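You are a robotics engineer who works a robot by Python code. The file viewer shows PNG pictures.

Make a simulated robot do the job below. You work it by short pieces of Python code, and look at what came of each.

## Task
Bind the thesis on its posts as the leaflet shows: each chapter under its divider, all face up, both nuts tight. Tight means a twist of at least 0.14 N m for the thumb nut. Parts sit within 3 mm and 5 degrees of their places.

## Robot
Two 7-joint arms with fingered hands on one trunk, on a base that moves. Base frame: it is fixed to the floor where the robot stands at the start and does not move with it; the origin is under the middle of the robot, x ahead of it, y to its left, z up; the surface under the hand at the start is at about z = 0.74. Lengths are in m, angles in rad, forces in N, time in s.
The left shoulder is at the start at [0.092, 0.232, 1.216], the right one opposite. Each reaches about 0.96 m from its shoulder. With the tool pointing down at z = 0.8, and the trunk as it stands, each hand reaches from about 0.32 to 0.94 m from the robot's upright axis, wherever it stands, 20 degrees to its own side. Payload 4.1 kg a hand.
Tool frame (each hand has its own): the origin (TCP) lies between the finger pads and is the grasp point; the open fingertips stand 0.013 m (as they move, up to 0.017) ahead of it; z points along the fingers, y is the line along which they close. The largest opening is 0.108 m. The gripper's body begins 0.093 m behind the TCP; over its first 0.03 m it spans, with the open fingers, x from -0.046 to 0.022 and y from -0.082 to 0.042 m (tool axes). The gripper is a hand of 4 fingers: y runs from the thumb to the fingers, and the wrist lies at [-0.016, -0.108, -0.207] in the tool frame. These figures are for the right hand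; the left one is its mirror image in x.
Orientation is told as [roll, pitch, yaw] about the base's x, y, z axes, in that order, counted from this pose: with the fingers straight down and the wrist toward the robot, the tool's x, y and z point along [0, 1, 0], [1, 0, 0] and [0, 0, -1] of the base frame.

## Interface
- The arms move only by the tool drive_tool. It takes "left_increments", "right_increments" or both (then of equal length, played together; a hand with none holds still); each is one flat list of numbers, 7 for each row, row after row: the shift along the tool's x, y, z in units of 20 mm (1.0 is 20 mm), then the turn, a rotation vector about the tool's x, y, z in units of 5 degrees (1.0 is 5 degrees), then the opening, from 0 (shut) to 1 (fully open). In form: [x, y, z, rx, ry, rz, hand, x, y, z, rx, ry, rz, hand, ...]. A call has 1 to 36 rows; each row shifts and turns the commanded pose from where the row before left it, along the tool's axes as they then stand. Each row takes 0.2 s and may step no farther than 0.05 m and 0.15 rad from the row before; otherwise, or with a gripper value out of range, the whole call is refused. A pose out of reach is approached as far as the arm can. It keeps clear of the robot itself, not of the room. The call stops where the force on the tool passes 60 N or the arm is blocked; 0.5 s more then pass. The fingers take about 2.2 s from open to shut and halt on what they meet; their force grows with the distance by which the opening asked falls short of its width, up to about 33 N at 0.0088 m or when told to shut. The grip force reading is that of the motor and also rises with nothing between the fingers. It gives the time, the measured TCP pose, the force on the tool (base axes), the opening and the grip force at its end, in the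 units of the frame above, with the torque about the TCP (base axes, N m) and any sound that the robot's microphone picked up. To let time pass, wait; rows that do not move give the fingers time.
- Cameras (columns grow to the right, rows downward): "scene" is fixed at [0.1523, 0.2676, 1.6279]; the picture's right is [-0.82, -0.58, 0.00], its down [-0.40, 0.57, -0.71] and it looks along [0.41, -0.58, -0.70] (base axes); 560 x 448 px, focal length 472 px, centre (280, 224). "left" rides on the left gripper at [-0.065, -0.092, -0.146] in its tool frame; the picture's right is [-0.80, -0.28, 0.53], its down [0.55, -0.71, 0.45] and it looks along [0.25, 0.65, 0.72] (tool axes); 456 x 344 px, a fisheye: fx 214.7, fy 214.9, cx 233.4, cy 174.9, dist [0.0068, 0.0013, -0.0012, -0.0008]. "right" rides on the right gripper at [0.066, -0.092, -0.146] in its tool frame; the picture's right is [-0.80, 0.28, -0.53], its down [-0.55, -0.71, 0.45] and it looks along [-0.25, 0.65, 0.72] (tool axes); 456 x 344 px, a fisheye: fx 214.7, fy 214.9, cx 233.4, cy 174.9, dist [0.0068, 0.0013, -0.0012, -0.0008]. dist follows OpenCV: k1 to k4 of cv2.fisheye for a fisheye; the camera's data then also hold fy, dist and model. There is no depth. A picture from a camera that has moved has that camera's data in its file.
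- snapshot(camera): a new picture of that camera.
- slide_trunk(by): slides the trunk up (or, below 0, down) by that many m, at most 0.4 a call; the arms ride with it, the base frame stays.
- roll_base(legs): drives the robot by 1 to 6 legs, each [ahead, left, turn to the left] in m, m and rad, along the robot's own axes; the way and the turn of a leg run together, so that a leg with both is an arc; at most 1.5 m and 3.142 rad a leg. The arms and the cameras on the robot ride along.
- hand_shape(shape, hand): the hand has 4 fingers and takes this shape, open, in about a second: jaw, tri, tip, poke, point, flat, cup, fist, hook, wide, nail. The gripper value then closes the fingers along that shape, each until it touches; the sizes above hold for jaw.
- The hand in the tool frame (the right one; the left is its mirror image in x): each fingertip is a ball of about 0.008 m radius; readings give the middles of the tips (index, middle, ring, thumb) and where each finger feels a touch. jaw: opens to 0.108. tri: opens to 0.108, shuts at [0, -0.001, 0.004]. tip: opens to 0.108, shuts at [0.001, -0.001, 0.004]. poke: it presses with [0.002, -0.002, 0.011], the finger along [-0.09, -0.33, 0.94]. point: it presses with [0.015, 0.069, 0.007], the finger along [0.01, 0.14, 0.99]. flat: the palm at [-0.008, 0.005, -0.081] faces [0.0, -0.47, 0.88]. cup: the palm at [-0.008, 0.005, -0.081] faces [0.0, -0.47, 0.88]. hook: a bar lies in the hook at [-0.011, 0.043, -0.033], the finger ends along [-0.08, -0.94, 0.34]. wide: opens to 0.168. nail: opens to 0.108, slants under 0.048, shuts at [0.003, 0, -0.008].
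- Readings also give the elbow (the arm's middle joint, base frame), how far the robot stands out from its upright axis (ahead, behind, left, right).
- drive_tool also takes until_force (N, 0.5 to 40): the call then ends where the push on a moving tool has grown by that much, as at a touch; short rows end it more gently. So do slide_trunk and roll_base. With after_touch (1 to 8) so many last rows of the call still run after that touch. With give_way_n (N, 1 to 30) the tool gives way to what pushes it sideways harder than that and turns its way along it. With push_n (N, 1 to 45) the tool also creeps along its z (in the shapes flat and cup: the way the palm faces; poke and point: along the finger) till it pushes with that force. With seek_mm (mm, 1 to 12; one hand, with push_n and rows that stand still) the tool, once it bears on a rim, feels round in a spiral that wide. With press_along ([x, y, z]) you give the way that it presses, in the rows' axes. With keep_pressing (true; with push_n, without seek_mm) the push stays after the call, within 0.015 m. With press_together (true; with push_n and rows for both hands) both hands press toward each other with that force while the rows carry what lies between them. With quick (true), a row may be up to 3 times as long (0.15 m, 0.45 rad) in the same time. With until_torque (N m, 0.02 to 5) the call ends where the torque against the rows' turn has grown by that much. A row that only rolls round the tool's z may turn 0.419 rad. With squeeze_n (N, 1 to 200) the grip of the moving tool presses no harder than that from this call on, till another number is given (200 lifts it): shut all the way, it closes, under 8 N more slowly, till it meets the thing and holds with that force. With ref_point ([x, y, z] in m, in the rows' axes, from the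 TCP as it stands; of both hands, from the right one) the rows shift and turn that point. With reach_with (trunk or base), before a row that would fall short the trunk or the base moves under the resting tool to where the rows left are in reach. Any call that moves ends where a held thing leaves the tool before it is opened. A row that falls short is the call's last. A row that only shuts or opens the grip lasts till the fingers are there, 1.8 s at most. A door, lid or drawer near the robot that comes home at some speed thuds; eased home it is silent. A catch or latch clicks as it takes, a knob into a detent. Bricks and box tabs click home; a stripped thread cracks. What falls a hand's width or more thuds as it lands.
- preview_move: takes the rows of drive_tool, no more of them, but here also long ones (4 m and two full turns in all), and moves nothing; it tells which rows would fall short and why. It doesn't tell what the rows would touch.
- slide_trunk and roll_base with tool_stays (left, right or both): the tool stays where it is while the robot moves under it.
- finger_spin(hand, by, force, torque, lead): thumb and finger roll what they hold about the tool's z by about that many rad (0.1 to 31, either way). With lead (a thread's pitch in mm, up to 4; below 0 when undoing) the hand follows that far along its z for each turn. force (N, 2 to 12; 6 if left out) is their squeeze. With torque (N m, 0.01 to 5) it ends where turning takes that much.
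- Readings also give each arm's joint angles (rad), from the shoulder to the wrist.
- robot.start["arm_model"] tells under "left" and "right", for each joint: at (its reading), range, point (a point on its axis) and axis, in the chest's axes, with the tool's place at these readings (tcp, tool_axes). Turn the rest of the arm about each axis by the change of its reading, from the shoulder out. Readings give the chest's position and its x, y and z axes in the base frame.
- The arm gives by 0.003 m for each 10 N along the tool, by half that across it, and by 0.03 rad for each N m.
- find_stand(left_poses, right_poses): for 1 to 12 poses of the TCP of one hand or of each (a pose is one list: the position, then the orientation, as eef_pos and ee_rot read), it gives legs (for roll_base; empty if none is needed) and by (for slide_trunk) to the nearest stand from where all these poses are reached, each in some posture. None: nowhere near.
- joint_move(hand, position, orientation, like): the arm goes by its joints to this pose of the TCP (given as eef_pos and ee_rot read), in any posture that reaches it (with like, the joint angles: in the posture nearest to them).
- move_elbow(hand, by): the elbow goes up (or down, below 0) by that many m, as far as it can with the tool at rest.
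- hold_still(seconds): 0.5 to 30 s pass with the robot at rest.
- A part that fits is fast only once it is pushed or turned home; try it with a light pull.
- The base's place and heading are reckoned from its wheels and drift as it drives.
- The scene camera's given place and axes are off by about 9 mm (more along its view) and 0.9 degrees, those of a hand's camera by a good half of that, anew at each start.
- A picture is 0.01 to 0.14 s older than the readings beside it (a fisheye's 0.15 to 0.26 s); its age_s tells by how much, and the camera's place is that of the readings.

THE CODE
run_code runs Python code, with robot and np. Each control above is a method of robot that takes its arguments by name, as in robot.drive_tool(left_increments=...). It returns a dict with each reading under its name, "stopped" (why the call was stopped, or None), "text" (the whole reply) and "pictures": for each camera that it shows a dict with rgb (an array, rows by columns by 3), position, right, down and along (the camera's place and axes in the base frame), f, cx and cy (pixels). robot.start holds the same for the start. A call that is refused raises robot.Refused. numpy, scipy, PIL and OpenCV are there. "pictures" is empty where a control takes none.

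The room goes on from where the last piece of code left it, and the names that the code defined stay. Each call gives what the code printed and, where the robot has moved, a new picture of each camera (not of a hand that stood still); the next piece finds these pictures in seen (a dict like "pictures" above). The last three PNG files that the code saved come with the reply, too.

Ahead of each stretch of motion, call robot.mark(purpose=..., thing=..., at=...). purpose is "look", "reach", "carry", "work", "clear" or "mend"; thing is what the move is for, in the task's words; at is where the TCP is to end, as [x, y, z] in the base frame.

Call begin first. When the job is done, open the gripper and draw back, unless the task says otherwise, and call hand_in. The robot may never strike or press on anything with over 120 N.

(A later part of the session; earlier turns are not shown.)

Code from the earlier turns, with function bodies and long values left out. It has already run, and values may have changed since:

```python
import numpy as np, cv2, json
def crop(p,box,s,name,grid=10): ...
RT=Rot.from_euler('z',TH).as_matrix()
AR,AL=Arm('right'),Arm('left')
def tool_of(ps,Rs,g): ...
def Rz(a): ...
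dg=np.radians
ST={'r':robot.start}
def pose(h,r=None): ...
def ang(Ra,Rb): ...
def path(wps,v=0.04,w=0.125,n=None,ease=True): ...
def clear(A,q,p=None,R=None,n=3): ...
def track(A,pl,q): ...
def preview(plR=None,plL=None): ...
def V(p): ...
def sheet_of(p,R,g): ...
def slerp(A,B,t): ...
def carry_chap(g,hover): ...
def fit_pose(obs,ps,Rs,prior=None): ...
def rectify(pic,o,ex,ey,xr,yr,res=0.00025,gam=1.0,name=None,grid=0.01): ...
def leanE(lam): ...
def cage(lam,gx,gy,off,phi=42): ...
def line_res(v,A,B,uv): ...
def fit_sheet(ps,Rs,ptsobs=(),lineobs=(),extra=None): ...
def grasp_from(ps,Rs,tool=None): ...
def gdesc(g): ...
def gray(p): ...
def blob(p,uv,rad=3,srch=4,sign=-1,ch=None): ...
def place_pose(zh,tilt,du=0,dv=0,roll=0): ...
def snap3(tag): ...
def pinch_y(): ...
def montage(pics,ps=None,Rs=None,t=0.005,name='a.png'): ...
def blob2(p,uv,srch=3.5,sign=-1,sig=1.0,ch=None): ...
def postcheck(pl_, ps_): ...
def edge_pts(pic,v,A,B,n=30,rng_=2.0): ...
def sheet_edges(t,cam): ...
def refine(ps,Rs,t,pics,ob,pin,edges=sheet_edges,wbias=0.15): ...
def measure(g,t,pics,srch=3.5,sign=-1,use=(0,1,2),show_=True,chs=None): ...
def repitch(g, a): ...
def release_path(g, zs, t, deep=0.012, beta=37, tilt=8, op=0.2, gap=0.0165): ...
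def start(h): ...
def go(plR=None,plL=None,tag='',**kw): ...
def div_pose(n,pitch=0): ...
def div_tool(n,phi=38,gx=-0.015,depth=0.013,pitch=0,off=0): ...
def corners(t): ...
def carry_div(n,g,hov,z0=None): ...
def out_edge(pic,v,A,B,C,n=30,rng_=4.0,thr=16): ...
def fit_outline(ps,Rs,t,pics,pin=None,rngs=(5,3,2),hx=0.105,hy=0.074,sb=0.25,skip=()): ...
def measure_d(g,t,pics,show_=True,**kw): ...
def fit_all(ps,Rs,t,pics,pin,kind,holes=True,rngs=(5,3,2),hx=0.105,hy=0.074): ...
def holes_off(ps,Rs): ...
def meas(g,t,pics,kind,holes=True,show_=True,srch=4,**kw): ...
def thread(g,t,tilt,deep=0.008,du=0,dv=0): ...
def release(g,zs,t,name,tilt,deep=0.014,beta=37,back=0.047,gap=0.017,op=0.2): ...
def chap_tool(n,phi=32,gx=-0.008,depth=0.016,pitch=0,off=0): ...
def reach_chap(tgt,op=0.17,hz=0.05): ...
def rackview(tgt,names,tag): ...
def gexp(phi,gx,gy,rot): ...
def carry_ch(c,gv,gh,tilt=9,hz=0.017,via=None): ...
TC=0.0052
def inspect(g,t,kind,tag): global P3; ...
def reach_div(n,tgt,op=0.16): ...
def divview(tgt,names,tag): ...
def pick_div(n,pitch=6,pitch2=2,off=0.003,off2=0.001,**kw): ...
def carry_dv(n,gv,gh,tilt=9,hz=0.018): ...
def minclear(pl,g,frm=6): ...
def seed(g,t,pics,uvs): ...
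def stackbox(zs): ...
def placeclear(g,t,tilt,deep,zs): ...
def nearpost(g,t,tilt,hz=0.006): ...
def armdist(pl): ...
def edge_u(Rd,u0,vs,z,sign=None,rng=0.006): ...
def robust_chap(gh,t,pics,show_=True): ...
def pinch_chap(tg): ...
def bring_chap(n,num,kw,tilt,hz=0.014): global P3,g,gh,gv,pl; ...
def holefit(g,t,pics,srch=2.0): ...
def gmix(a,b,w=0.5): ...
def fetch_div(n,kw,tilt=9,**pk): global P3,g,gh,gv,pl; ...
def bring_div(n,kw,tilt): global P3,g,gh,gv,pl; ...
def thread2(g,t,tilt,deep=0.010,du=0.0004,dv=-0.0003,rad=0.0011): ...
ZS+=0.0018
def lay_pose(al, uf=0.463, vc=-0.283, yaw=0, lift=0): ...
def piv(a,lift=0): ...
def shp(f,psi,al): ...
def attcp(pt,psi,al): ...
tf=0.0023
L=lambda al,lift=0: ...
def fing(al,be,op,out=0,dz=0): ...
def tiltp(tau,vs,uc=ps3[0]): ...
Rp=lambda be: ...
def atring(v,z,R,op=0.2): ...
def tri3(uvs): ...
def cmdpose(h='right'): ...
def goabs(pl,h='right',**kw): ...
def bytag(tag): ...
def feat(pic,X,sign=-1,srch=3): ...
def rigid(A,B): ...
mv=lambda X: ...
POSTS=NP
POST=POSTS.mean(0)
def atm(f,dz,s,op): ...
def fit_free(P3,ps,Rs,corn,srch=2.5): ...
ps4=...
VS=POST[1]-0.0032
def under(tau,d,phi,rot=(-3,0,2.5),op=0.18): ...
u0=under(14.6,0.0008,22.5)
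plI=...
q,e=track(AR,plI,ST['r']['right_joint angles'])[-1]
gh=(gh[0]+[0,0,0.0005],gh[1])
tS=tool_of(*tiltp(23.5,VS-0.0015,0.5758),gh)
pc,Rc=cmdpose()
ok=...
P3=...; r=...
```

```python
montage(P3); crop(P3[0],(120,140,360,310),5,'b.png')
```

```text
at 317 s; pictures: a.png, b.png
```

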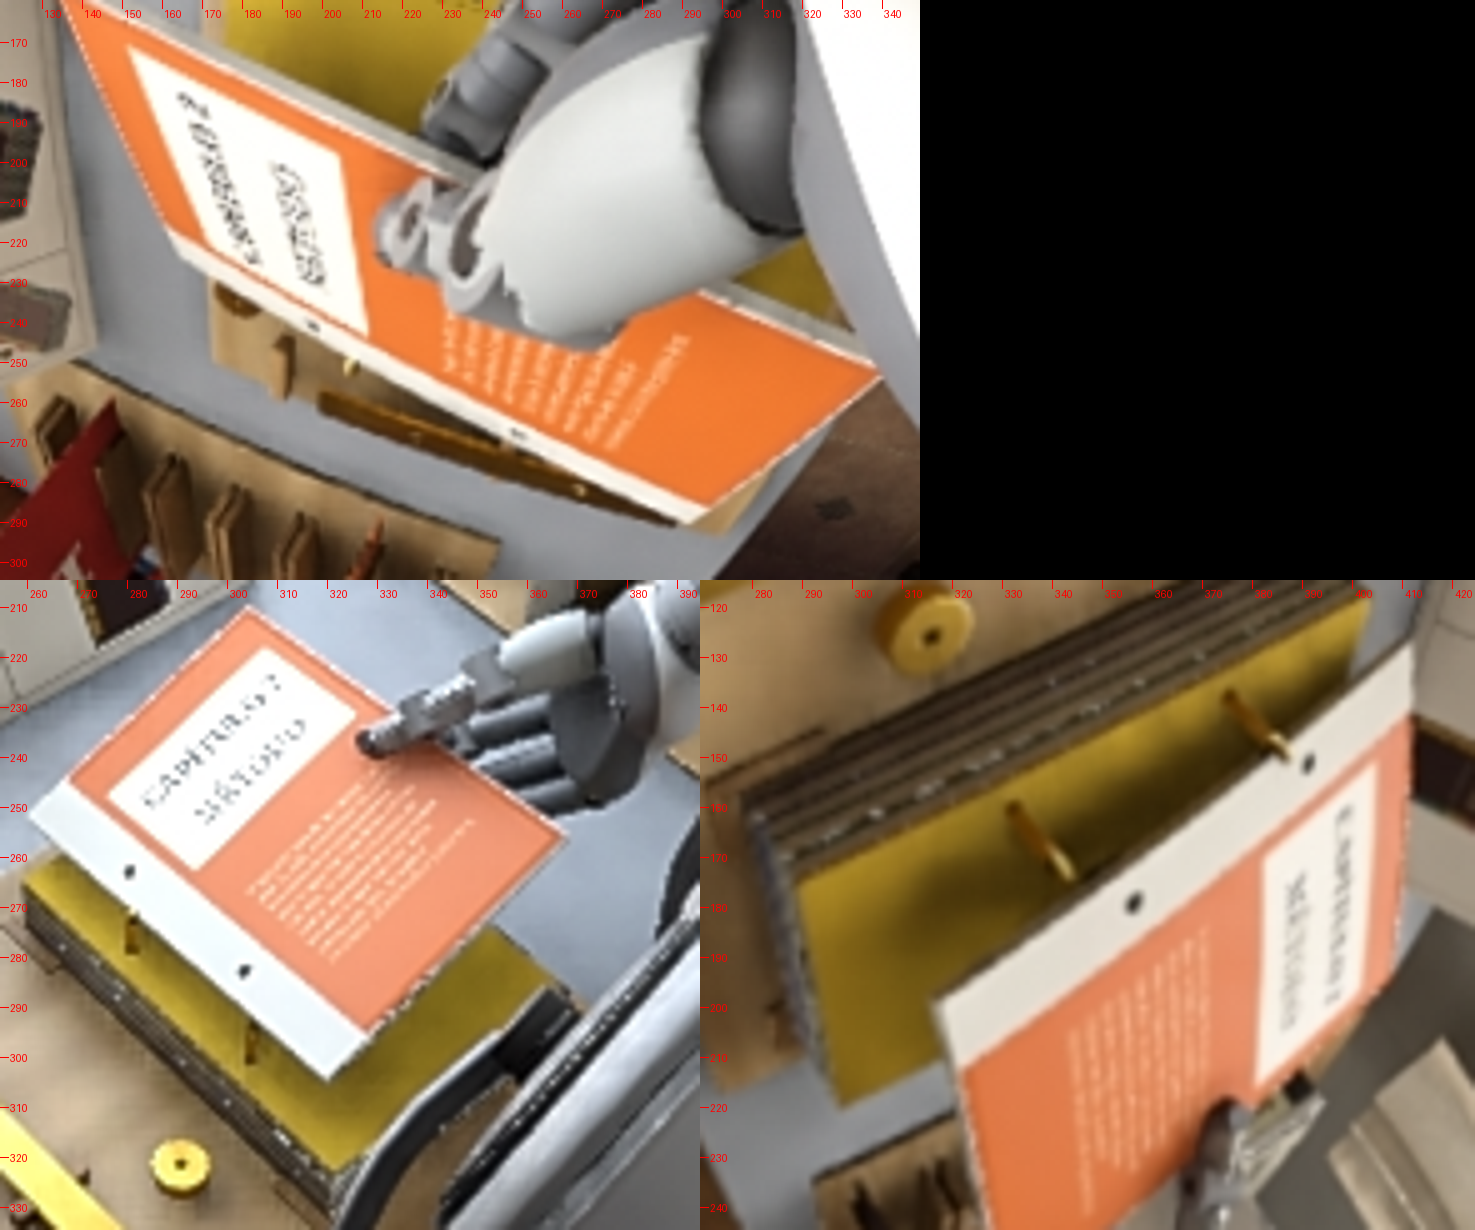

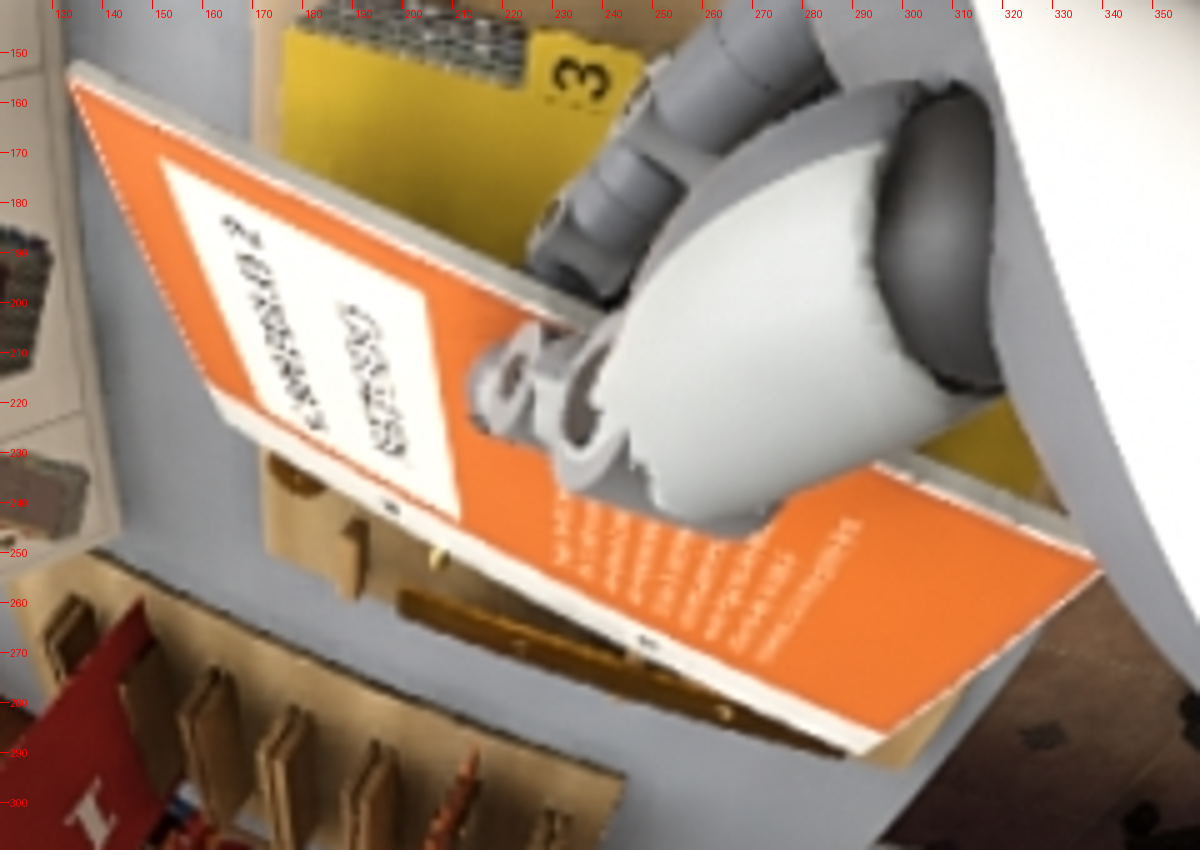

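```python
Vs=[V(x) for x in P3]
ob=[(v,X,blob2(pic,np.array(uv),srch=1.5)[0]) for pic,v,uvs in zip(P3,Vs,[[(197.7,241),(248.7,267.6)],[(280.4,262.9),(303.4,282.7)],[(391.2,151.2),(356.3,179.2)]]) for X,uv in zip((np.array([0.04,0.062,tf]),np.array([-0.04,0.062,tf])),uvs)]
ob+=[(Vs[i],np.array(X),np.array(uv)) for i,X,uv in [(1,[0.105,-0.074,tf],[304,209.3]),(1,[-0.105,-0.074,tf],[368,255.5]),(1,[0.105,0.074,tf],[260.2,251.3]),(1,[-0.105,0.074,tf],[320,304.5]),(0,[0.105,-0.074,tf],[133,155]),(0,[-0.105,-0.074,tf],[341,252.5]),(0,[-0.105,0.074,tf],[290.5,290.3]),(0,[0.105,0.074,tf],[164,223.5])]]
ps,Rs,e=fit_sheet(*sheet_of(*pose('right'),gh),ob); g=grasp_from(ps,Rs); print(np.round(e,1)); print(holes_off(ps,Rs),Rs.T,gdesc(g)); print(ST['r']['right_fingertips'])
```

```text
[-0.6  0.1  0.4  0.3  0.6  0.9  0.1  0.1  0.7  0.2  0.6 -0.8  1.   2.   0.2 -0.5  0.4  1.7 -0.5 -0.7 -1.  -0.2  0.5  0.1  0.2 -0.6 -0.5  0.2]
[[17.7, -15.8, -5.5], [18.5, -11.8, 5.5]] [[ 0.9896 -0.0454 -0.1367]
 [-0.0039  0.9404 -0.34  ]
 [ 0.144   0.3369  0.9305]] tcp in sheet mm [ -5.5 -56.9   5. ] phi 31.1 tool-vs-sheet rot(xyz tool) [ 7.4  0.6 -9. ]
[[0.0091, 0.012, 0.0042], [-0.0109, 0.012, 0.0025], [-0.0292, 0.0092, -0.0002], [0.0028, -0.0032, 0.0014]]
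at 317 s; pictures: none, as the robot has not moved
```

```python
for tl in (16,18,20,22): print(tl,placeclear(g,TC,tl,0.010,ZS))
T_=lambda zh,tl,du,dv,roll=0:(*tool_of(*place_pose(zh,dg(tl),du,dv,dg(roll)),g),0)
pc,Rc=cmdpose()
pl=path([(pc,Rc,0),T_(0.823,20,0.017,-0.017,4),T_(0.831,20,0.009,-0.009,1),T_(POST[2]+0.013,20,0,0)],v=0.01,w=0.045)
for x_ in pl: print(x_[0],holes_off(*sheet_of(*x_[:2],g)))
rr=preview(pl)
```

```text
16 ([(0.0099, 'pipR'), (0.0148, 'pipM')], [(0.01, 'pipR', 'stack'), (0.015, 'pipM', 'stack')], array([-0.34,  0.93, -0.51,  2.16, -2.79,  0.49, -0.12]))
18 ([(0.0147, 'pipR'), (0.0194, 'pipM')], [(0.015, 'pipR', 'stack'), (0.019, 'pipM', 'stack')], array([-0.34,  0.92, -0.49,  2.19, -2.8 ,  0.56, -0.13]))
20 ([(0.0195, 'pipR'), (0.0241, 'pipM')], [(0.019, 'pipR', 'stack'), (0.024, 'pipM', 'stack')], array([-0.34,  0.91, -0.48,  2.22, -2.81,  0.63, -0.15]))
22 ([(0.0242, 'pipR'), (0.0289, 'pipM')], [(0.024, 'pipR', 'stack'), (0.029, 'pipM', 'stack')], array([-0.34,  0.9 , -0.46,  2.24, -2.82,  0.69, -0.16]))
[ 0.5582 -0.2749  0.861 ] [[18.0, -16.4, -3.6], [18.6, -13.4, 6.5]]
[ 0.5584 -0.2767  0.8641] [[17.2, -17.3, 0.5], [17.5, -16.0, 8.7]]
[ 0.5582 -0.277   0.8694] [[16.8, -16.8, 7.4], [16.9, -16.9, 12.6]]
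[ 0.5525 -0.2726  0.8749] [[12.6, -12.5, 14.2], [12.6, -12.6, 16.8]]
[ 0.5456 -0.267   0.8762] [[6.9, -6.9, 16.5], [6.8, -6.9, 17.4]]
[ 0.5406 -0.2623  0.8739] [[2.3, -2.2, 14.7], [2.2, -2.2, 14.8]]
[ 0.5383 -0.2601  0.8722] [[0.0, 0.0, 13.0], [-0.0, -0.0, 13.0]]
every row is in reach
right fingertips at the last pose, as now bent (base frame): [[0.467, -0.394, 0.863], [0.452, -0.383, 0.858], [0.438, -0.372, 0.855], [0.458, -0.386, 0.875]]
at 317 s; pictures: scene
```

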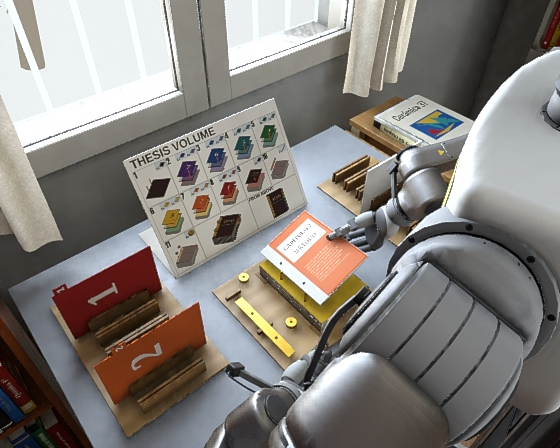

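```python
pl=path([(pc,Rc,0),T_(0.823,19,0.017,-0.018,4),T_(0.831,17,0.009,-0.009,1),T_(POST[2]+0.012,15.5,0,0)],v=0.01,w=0.045)
r=goabs(pl,until_force=5); P3=snap3('hovc2c')
if not r['stopped']: g=robust_chap(g,TC,P3)
```

```text
t 319.5 stopped None heard None
right [ 0.5372 -0.2632  0.8623] err mm [-1.1  0.1 -0.1] deg [ 0.37 -0.12 -0.14] F [0.2, 0.4, -1.0] T [-0.09, 0.03, 0.0] open 0.0062 32.9 q [-0.351, 0.951, -0.489, 2.213, -2.805, 0.518, -0.084] touch [[0.0064, 0.0094, 0.004], [-0.0077, 0.0063, 0.0026], [-0.0259, 0.0029, -0.0002], [0.0004, 0.003, 0.0005]]
seed 0.016 0.8 [20.8, 25.5, 46.7, 56.8, 37.4, 39.0]
holes only [[0.2, 3.0, 23.6], [0.2, 0.8, 19.5]] maxres 0.9
r0:30/0.3 r1:30/-0.1 r2:27/-0.1 r3:16/-0.7 s0:30/-0.6 s1:30/-0.9 s2:30/0.7 l0:30/0.2 l1:27/0.8 | holes r[-0.1, -0.1] r[0.5, 0.2] s[0.0, -0.0] s[-0.2, 0.1] l[-0.3, 0.2] l[0.2, -0.1] | dR [ 0.3 -0.  -0.9  1.5 -3.3 -0.7]
HOLES-POSTS mm [[-0.8, 3.2, 23.7], [-0.7, 1.7, 19.7]] tilt 10.6 tcp in sheet mm [ -6.8 -56.5   5.4] phi 31.7 tool-vs-sheet rot(xyz tool) [ 2.   0.2 -8.8]
at 320 s; pictures: scene, right, left, a.png
```

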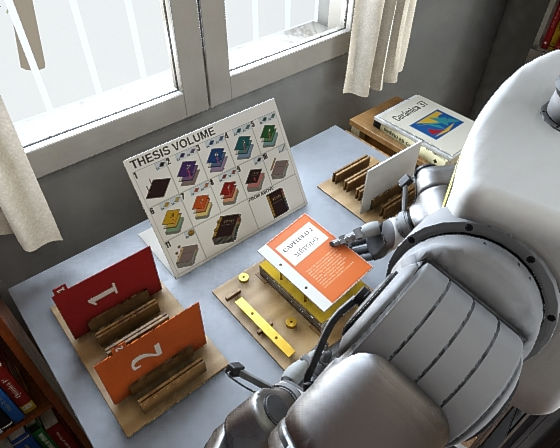

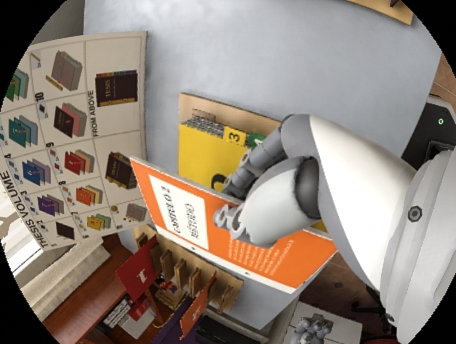

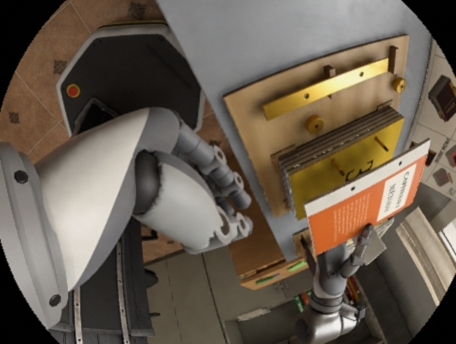

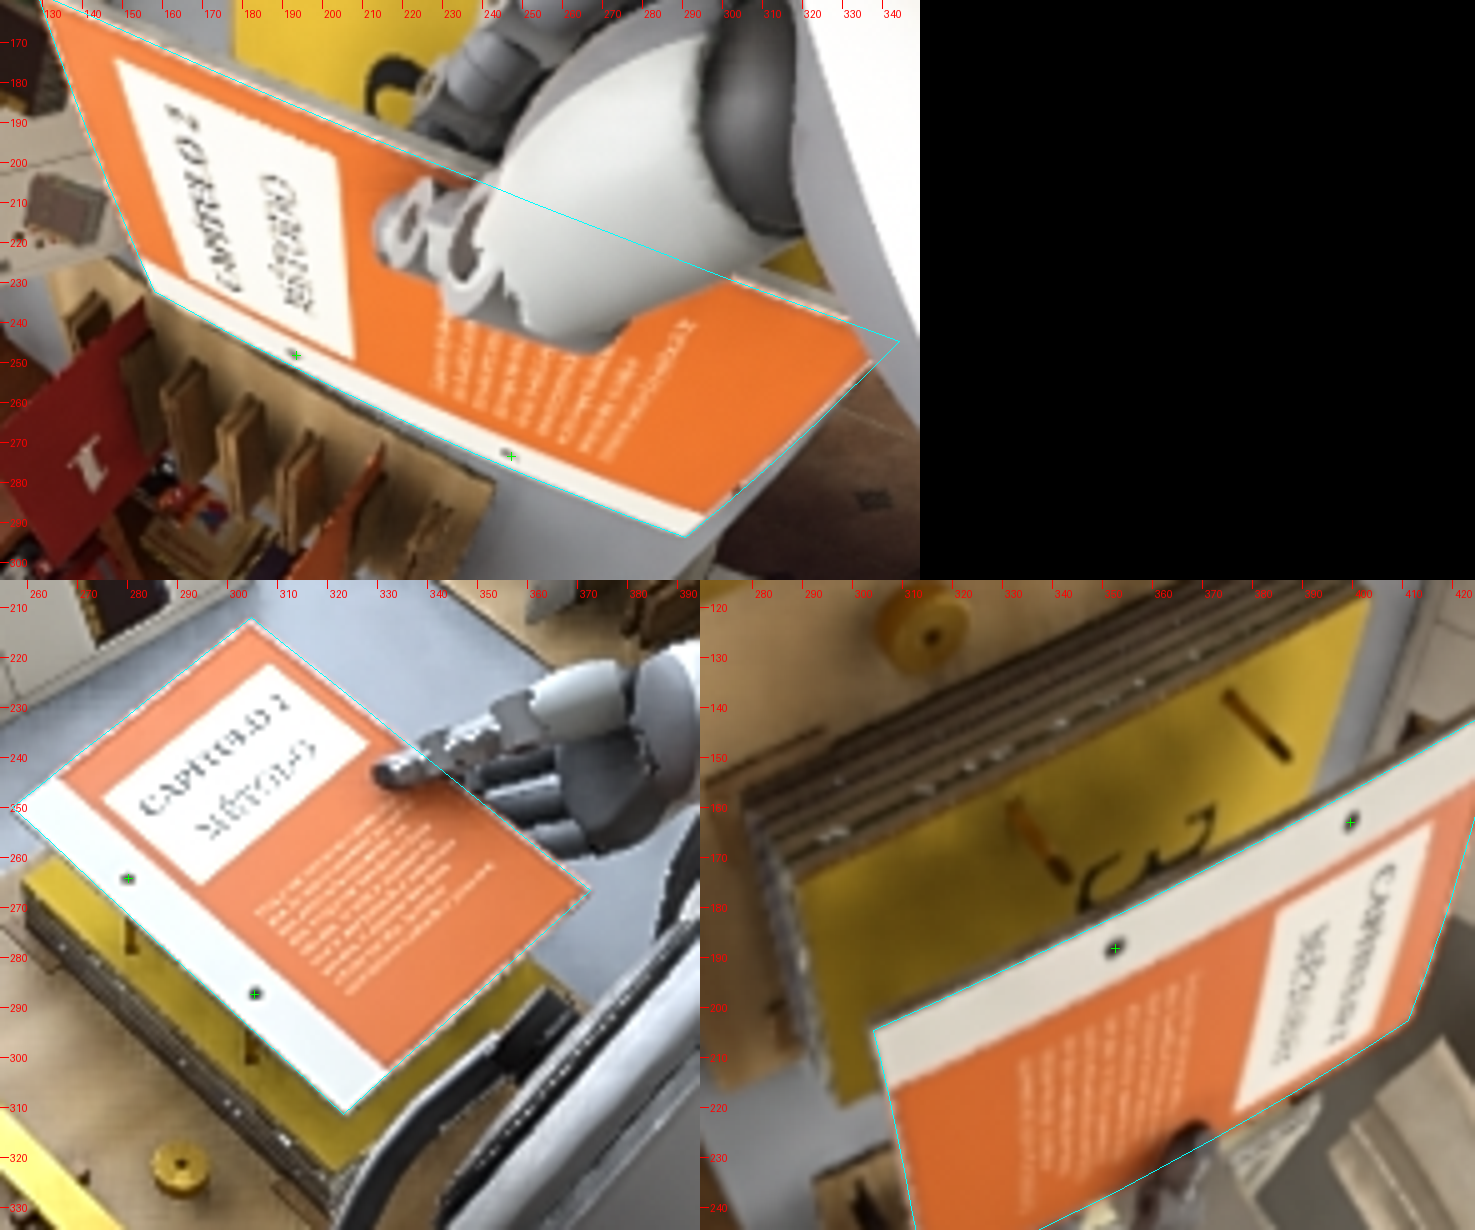

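```python
print(placeclear(g,TC,14.5,0.011,ZS))
r=nearpost(g,TC,14.5,hz=0.005); P3=snap3('nearc2'); g2=meas(g,TC,P3,'chap',srch=2.5,rngs=(2.5,2,1.6))
```

```text
([(0.0095, 'pipR'), (0.015, 'pipM')], [(0.01, 'pipR', 'stack'), (0.015, 'pipM', 'stack')], array([-0.35,  0.89, -0.46,  2.18, -2.75,  0.62, -0.18]))
t 320.8 stopped None heard None
right [ 0.5364 -0.2629  0.8558] err mm [-0.7  0.5 -0.5] deg [ 0.51 -0.03 -0.4 ] F [0.0, 0.7, -0.9] T [-0.03, 0.04, -0.02] open 0.0055 33.1 q [-0.386, 0.871, -0.415, 2.225, -2.726, 0.653, -0.208] touch [[0.0067, 0.0077, 0.0038], [-0.0082, 0.0061, 0.0033], [-0.0264, 0.0027, 0.0001], [0.0013, 0.0026, 0.0006]]
holes only [[-2.1, 0.1, 7.6], [-2.2, -1.1, 7.3]] maxres 0.4
r0:30/0.1 r1:27/-0.4 r2:23/0.5 r3:15/-0.2 s0:30/-0.4 s1:30/0.5 s2:30/0.6 l0:30/0.2 l1:28/0.6 | holes r[-0.0, 0.0] r[0.1, 0.0] s[0.4, 0.6] s[0.1, 0.0] l[0.0, 0.1] l[0.5, -0.3] | dR [  2.    0.4  -0.3   8.7  -1.2 -19.9]
HOLES-POSTS mm [[-3.7, 1.5, 8.6], [-3.8, 1.0, 9.1]] tilt 14.3 tcp in sheet mm [ -4.6 -56.8   4. ] phi 32.5 tool-vs-sheet rot(xyz tool) [ 2.4  0.2 -8.9]
at 321 s; pictures: scene, right, a.png
```

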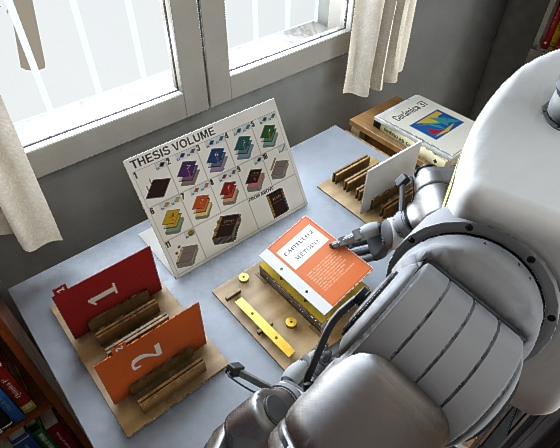

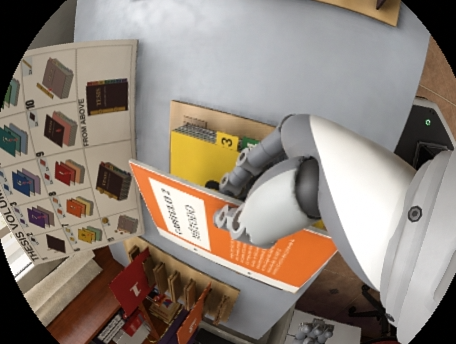

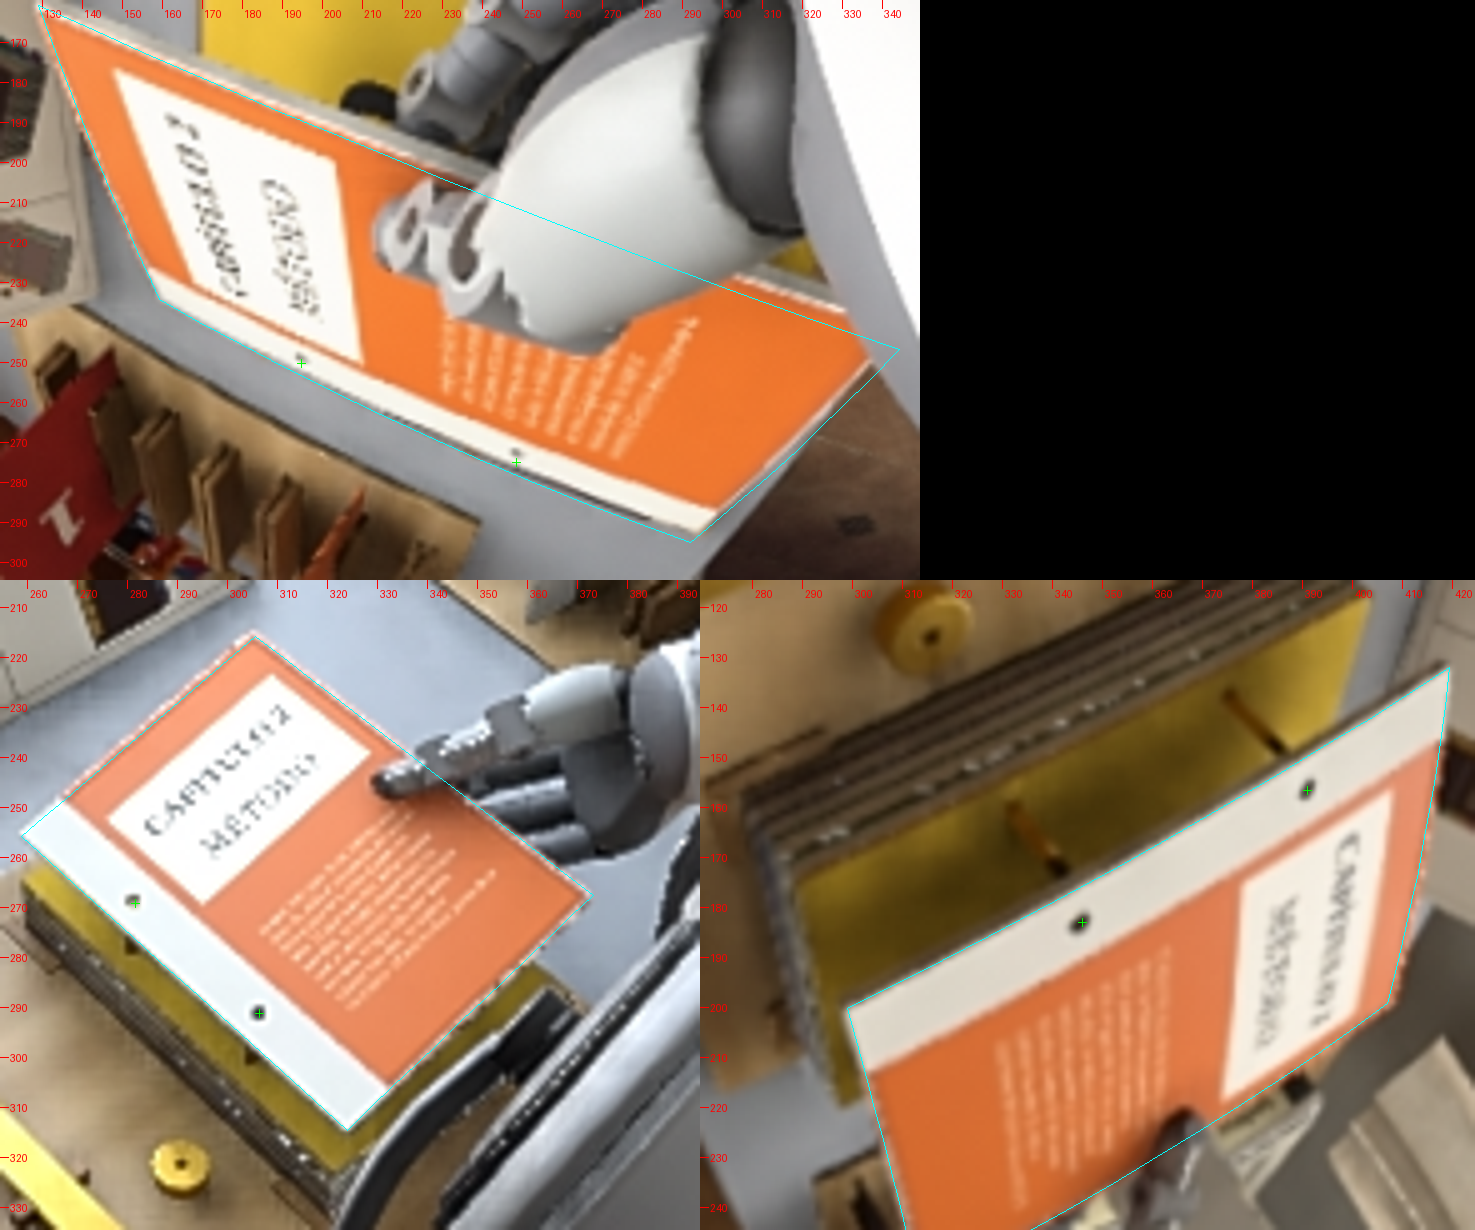

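```python
g=gmix(g2,holefit(g,TC,P3,3),0.85); print(holes_off(*sheet_of(*pose('right'),g)),gdesc(g))
r=thread2(g,TC,14.5,deep=0.011,du=0.0008,dv=-0.0005); g3=inspect(g,TC,'chap','thr2')
```

```text
[[-2.5, 0.4, 7.8], [-2.6, -0.9, 7.6]] tcp in sheet mm [ -6.6 -55.6   4.1] phi 33.0 tool-vs-sheet rot(xyz tool) [ 2.6  0.2 -8. ]
t 322.9 stopped None heard None
right [ 0.5374 -0.2647  0.8396] err mm [-0.7 -1.4  0.8] deg [ 0.18  0.08 -0.06] F [0.3, -3.9, -0.1] T [-0.03, 0.03, 0.02] open 0.005 33.5 q [-0.449, 0.763, -0.344, 2.149, -2.634, 0.616, -0.401] touch [[0.0116, 0.0078, 0.004], [-0.0102, 0.0061, 0.0025], [-0.0272, 0.0041, 0.0006], [0.0024, 0.002, 0.0021]]
r0:17/0.1 r1:10/-0.5 r2:18/-0.1 r3:8/-0.5 s0:30/-0.3 s2:29/0.3 l0:16/-0.1 l1:23/-0.4 | holes  | dR [-0.  -0.3 -9.6 -0.4  0.5  0. ]
HOLES-POSTS mm [[-1.1, -3.0, -3.1], [-1.2, -0.5, -5.7]] tilt 14.5 tcp in sheet mm [ -0.8 -55.    1. ] phi 30.9 tool-vs-sheet rot(xyz tool) [ 2.   0.1 -6.6]
at 323 s; pictures: scene, right, left, a.png
```

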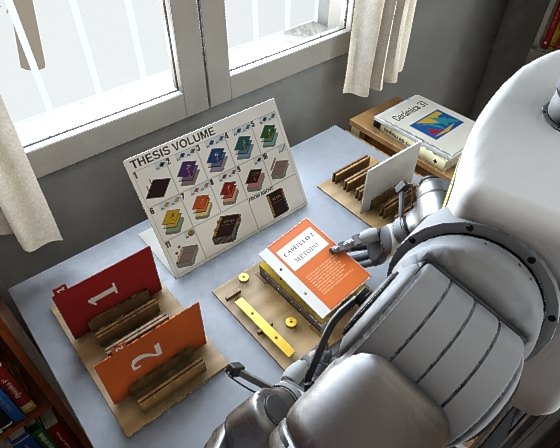

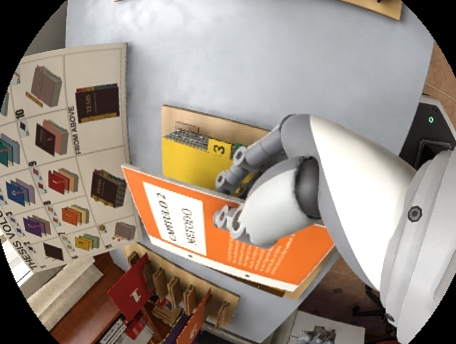

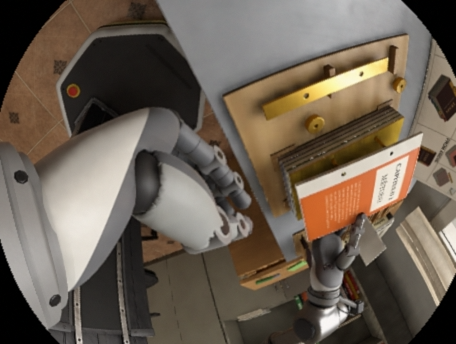

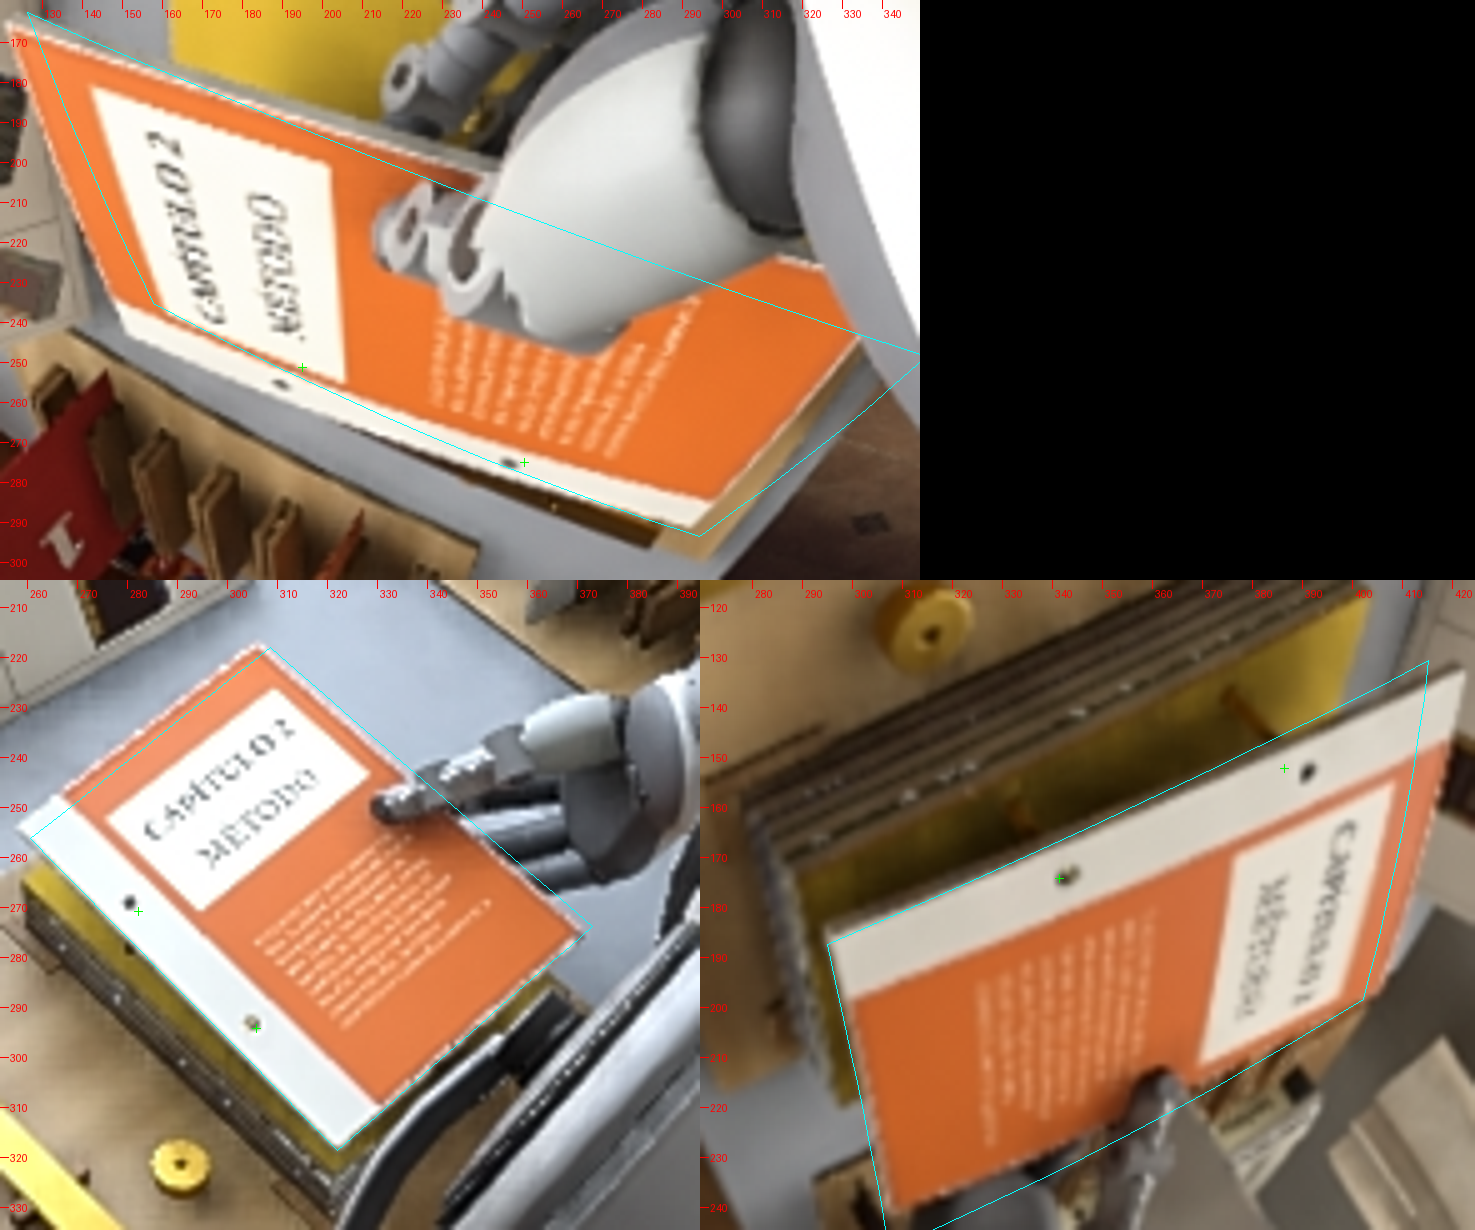

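```python
g4=seed(g,TC,P3,[[(189.7,255.4),(246.7,275.3)],[(280.4,269),(305,293)],[(391.2,153),(343,173.7)]]); print(gdesc(g4))
g4=meas(g4,TC,P3,'chap',srch=1.5,rngs=(2.5,2,1.6))
```

```text
seed [[1.7, 0.8, 4.1], [2.0, -0.4, -4.2]] [ 0.9  0.   1.2 -0.2 -0.2 -0.2 -0.3 -0.4  0.3  0.2  1.4 -0.3 -0. ]
tcp in sheet mm [ -7.4 -55.7   4.4] phi 32.6 tool-vs-sheet rot(xyz tool) [-3.5 -0.1 -4.7]
holes only [[1.6, 0.9, 4.0], [2.0, -0.4, -4.1]] maxres 1.1
r0:29/0.4 r1:27/0.0 r2:26/-0.6 r3:14/-0.2 s0:30/-0.4 s1:30/-0.6 s2:30/0.6 l0:30/0.5 l1:27/0.5 | holes r[-0.1, -0.0] r[0.1, 0.1] s[0.2, 0.0] s[-0.3, 0.1] l[-0.1, 0.7] l[0.9, -0.1] | dR [ 0.8  0.2 -0.4  2.  -5.6  0.6]
HOLES-POSTS mm [[0.4, 0.9, 4.4], [0.7, 0.5, -3.7]] tilt 10.7 tcp in sheet mm [ -5.  -56.2   4.1] phi 32.0 tool-vs-sheet rot(xyz tool) [-3.5 -0.2 -5. ]
at 323 s; pictures: a.png
```

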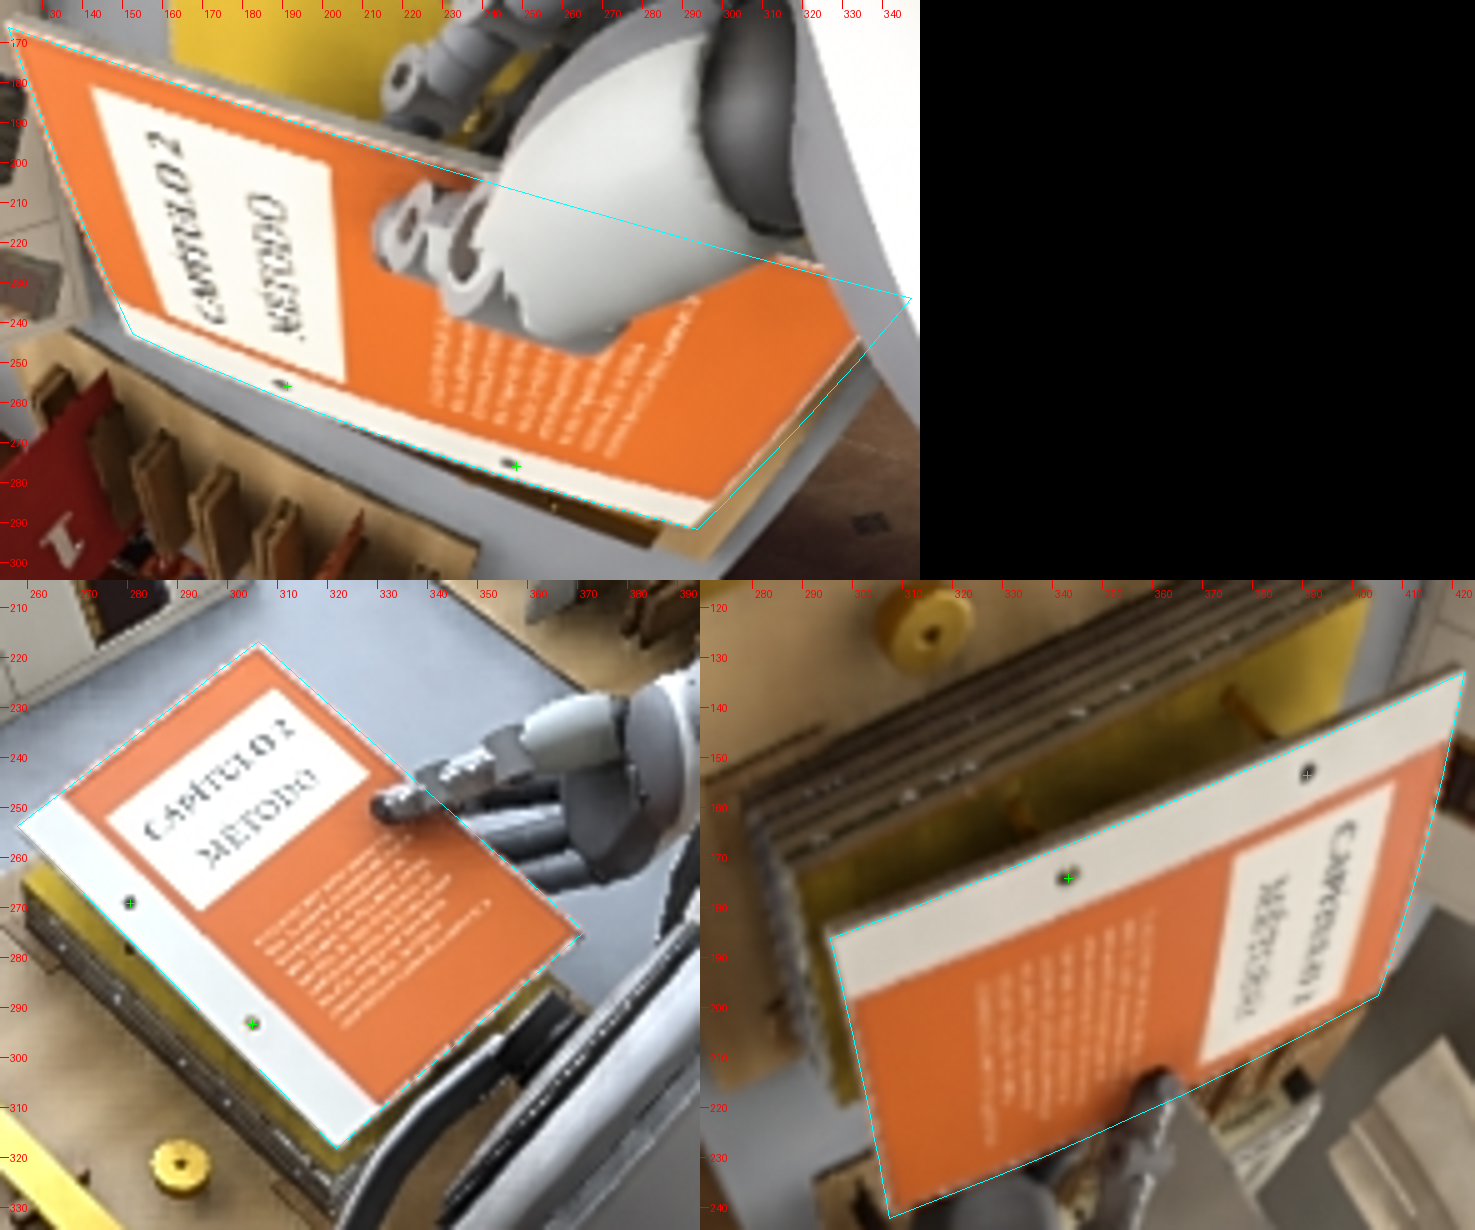

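```python
pc,Rc=cmdpose(); c2=POSTS[1]
def sw(dv,dz,a,du=0): D=Rz(dg(a)); return c2+D@(pc-c2)+[du,dv,dz],D@Rc,0
r=goabs([sw(-0.0015,0.003,0),sw(-0.003,0.004,-0.5),sw(-0.003,0.004,-1.2,-0.0005),sw(-0.0025,0.002,-0.6,-0.0005),sw(-0.002,0,-0.5)])
P3=snap3('thr2b'); g5=meas(g,TC,P3,'chap',holes=False,rngs=(9,5,2.5,1.6))
```

```text
t 324.4 stopped None heard None
right [ 0.5375 -0.2654  0.8373] err mm [ 0.2  0.1 -1.4] deg [ 0.12 -0.07 -0.17] F [0.1, -0.6, 0.4] T [-0.09, 0.01, -0.01] open 0.0052 33.1 q [-0.454, 0.752, -0.339, 2.149, -2.642, 0.616, -0.4] touch [[0.0081, 0.008, 0.004], [-0.0088, 0.0056, 0.0014], [-0.0267, 0.0033, -0.0005], [0.0011, 0.0024, 0.0004]]
r0:30/-0.1 r1:30/-0.1 r2:18/-0.2 r3:15/-0.2 s0:30/-0.2 s1:30/-0.1 s2:30/0.4 l0:30/0.1 l1:30/0.7 | holes  | dR [ 0.5  0.  -0.1  0.2 -0.  -0.8]
HOLES-POSTS mm [[0.1, -1.4, -6.2], [-0.0, -0.5, -6.2]] tilt 12.3 tcp in sheet mm [ -5.  -56.2   4.6] phi 33.0 tool-vs-sheet rot(xyz tool) [ 0.9  0.1 -9.1]
at 324 s; pictures: scene, left, a.png
```

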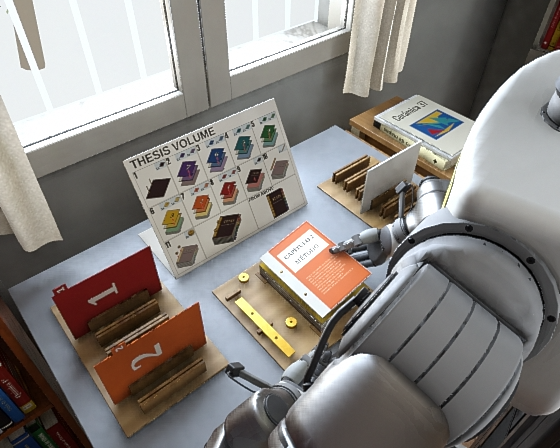

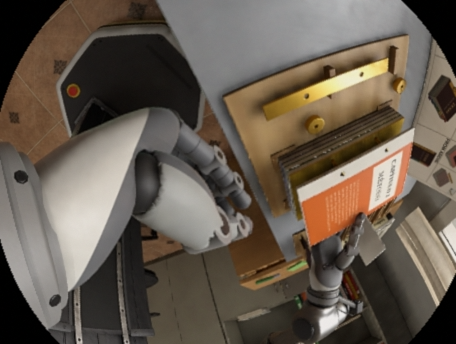

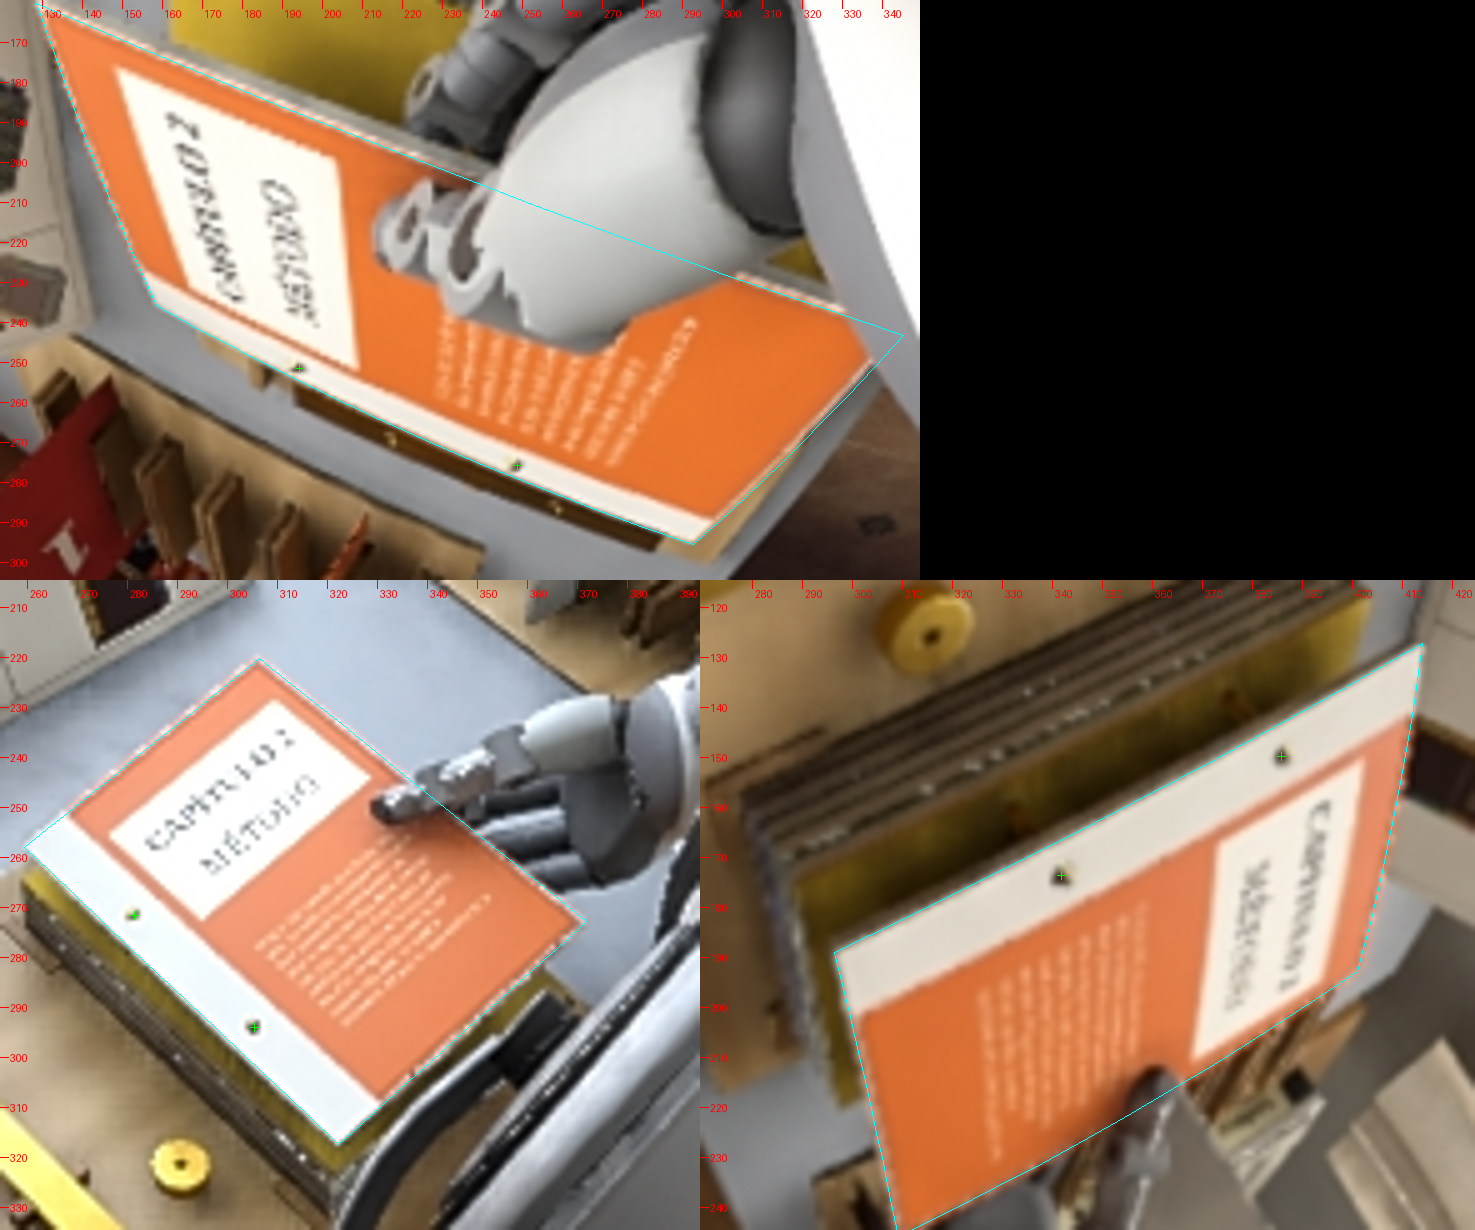

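```python
r=release(g5,ZS,TC,'chapter 2',13,deep=0.0095,back=0.046,gap=0.022); ZS+=0.0046
P3=snap3('rel2'); montage(P3,*place_pose(ZS-TC/2,0),TC); print(ZS)
```

```text
t 327.6 stopped None heard None
right [ 0.5451 -0.2608  0.823 ] err mm [0.5 0.4 0.8] deg [ 0.31 -0.04  0.08] F [0.1, -0.7, -0.5] T [-0.04, -0.01, 0.02] open 0.021 0.0 q [-0.183, 0.663, -0.316, 2.182, -2.522, 1.445, -0.204] touch [None, None, [-0.029, 0.0129, -0.0013], None]
t 329.1 stopped None heard None
right [ 0.5444 -0.3101  0.8433] err mm [-0.2  0.   1.1] deg [-0.08 -0.23  0.21] F [-0.2, -0.2, -0.6] T [0.02, -0.05, 0.01] open 0.021 0.2 q [-0.255, 0.773, -0.215, 2.22, -2.41, 1.408, -0.243] touch None
0.7884000000000002
at 329 s; pictures: scene, right, a.png
```

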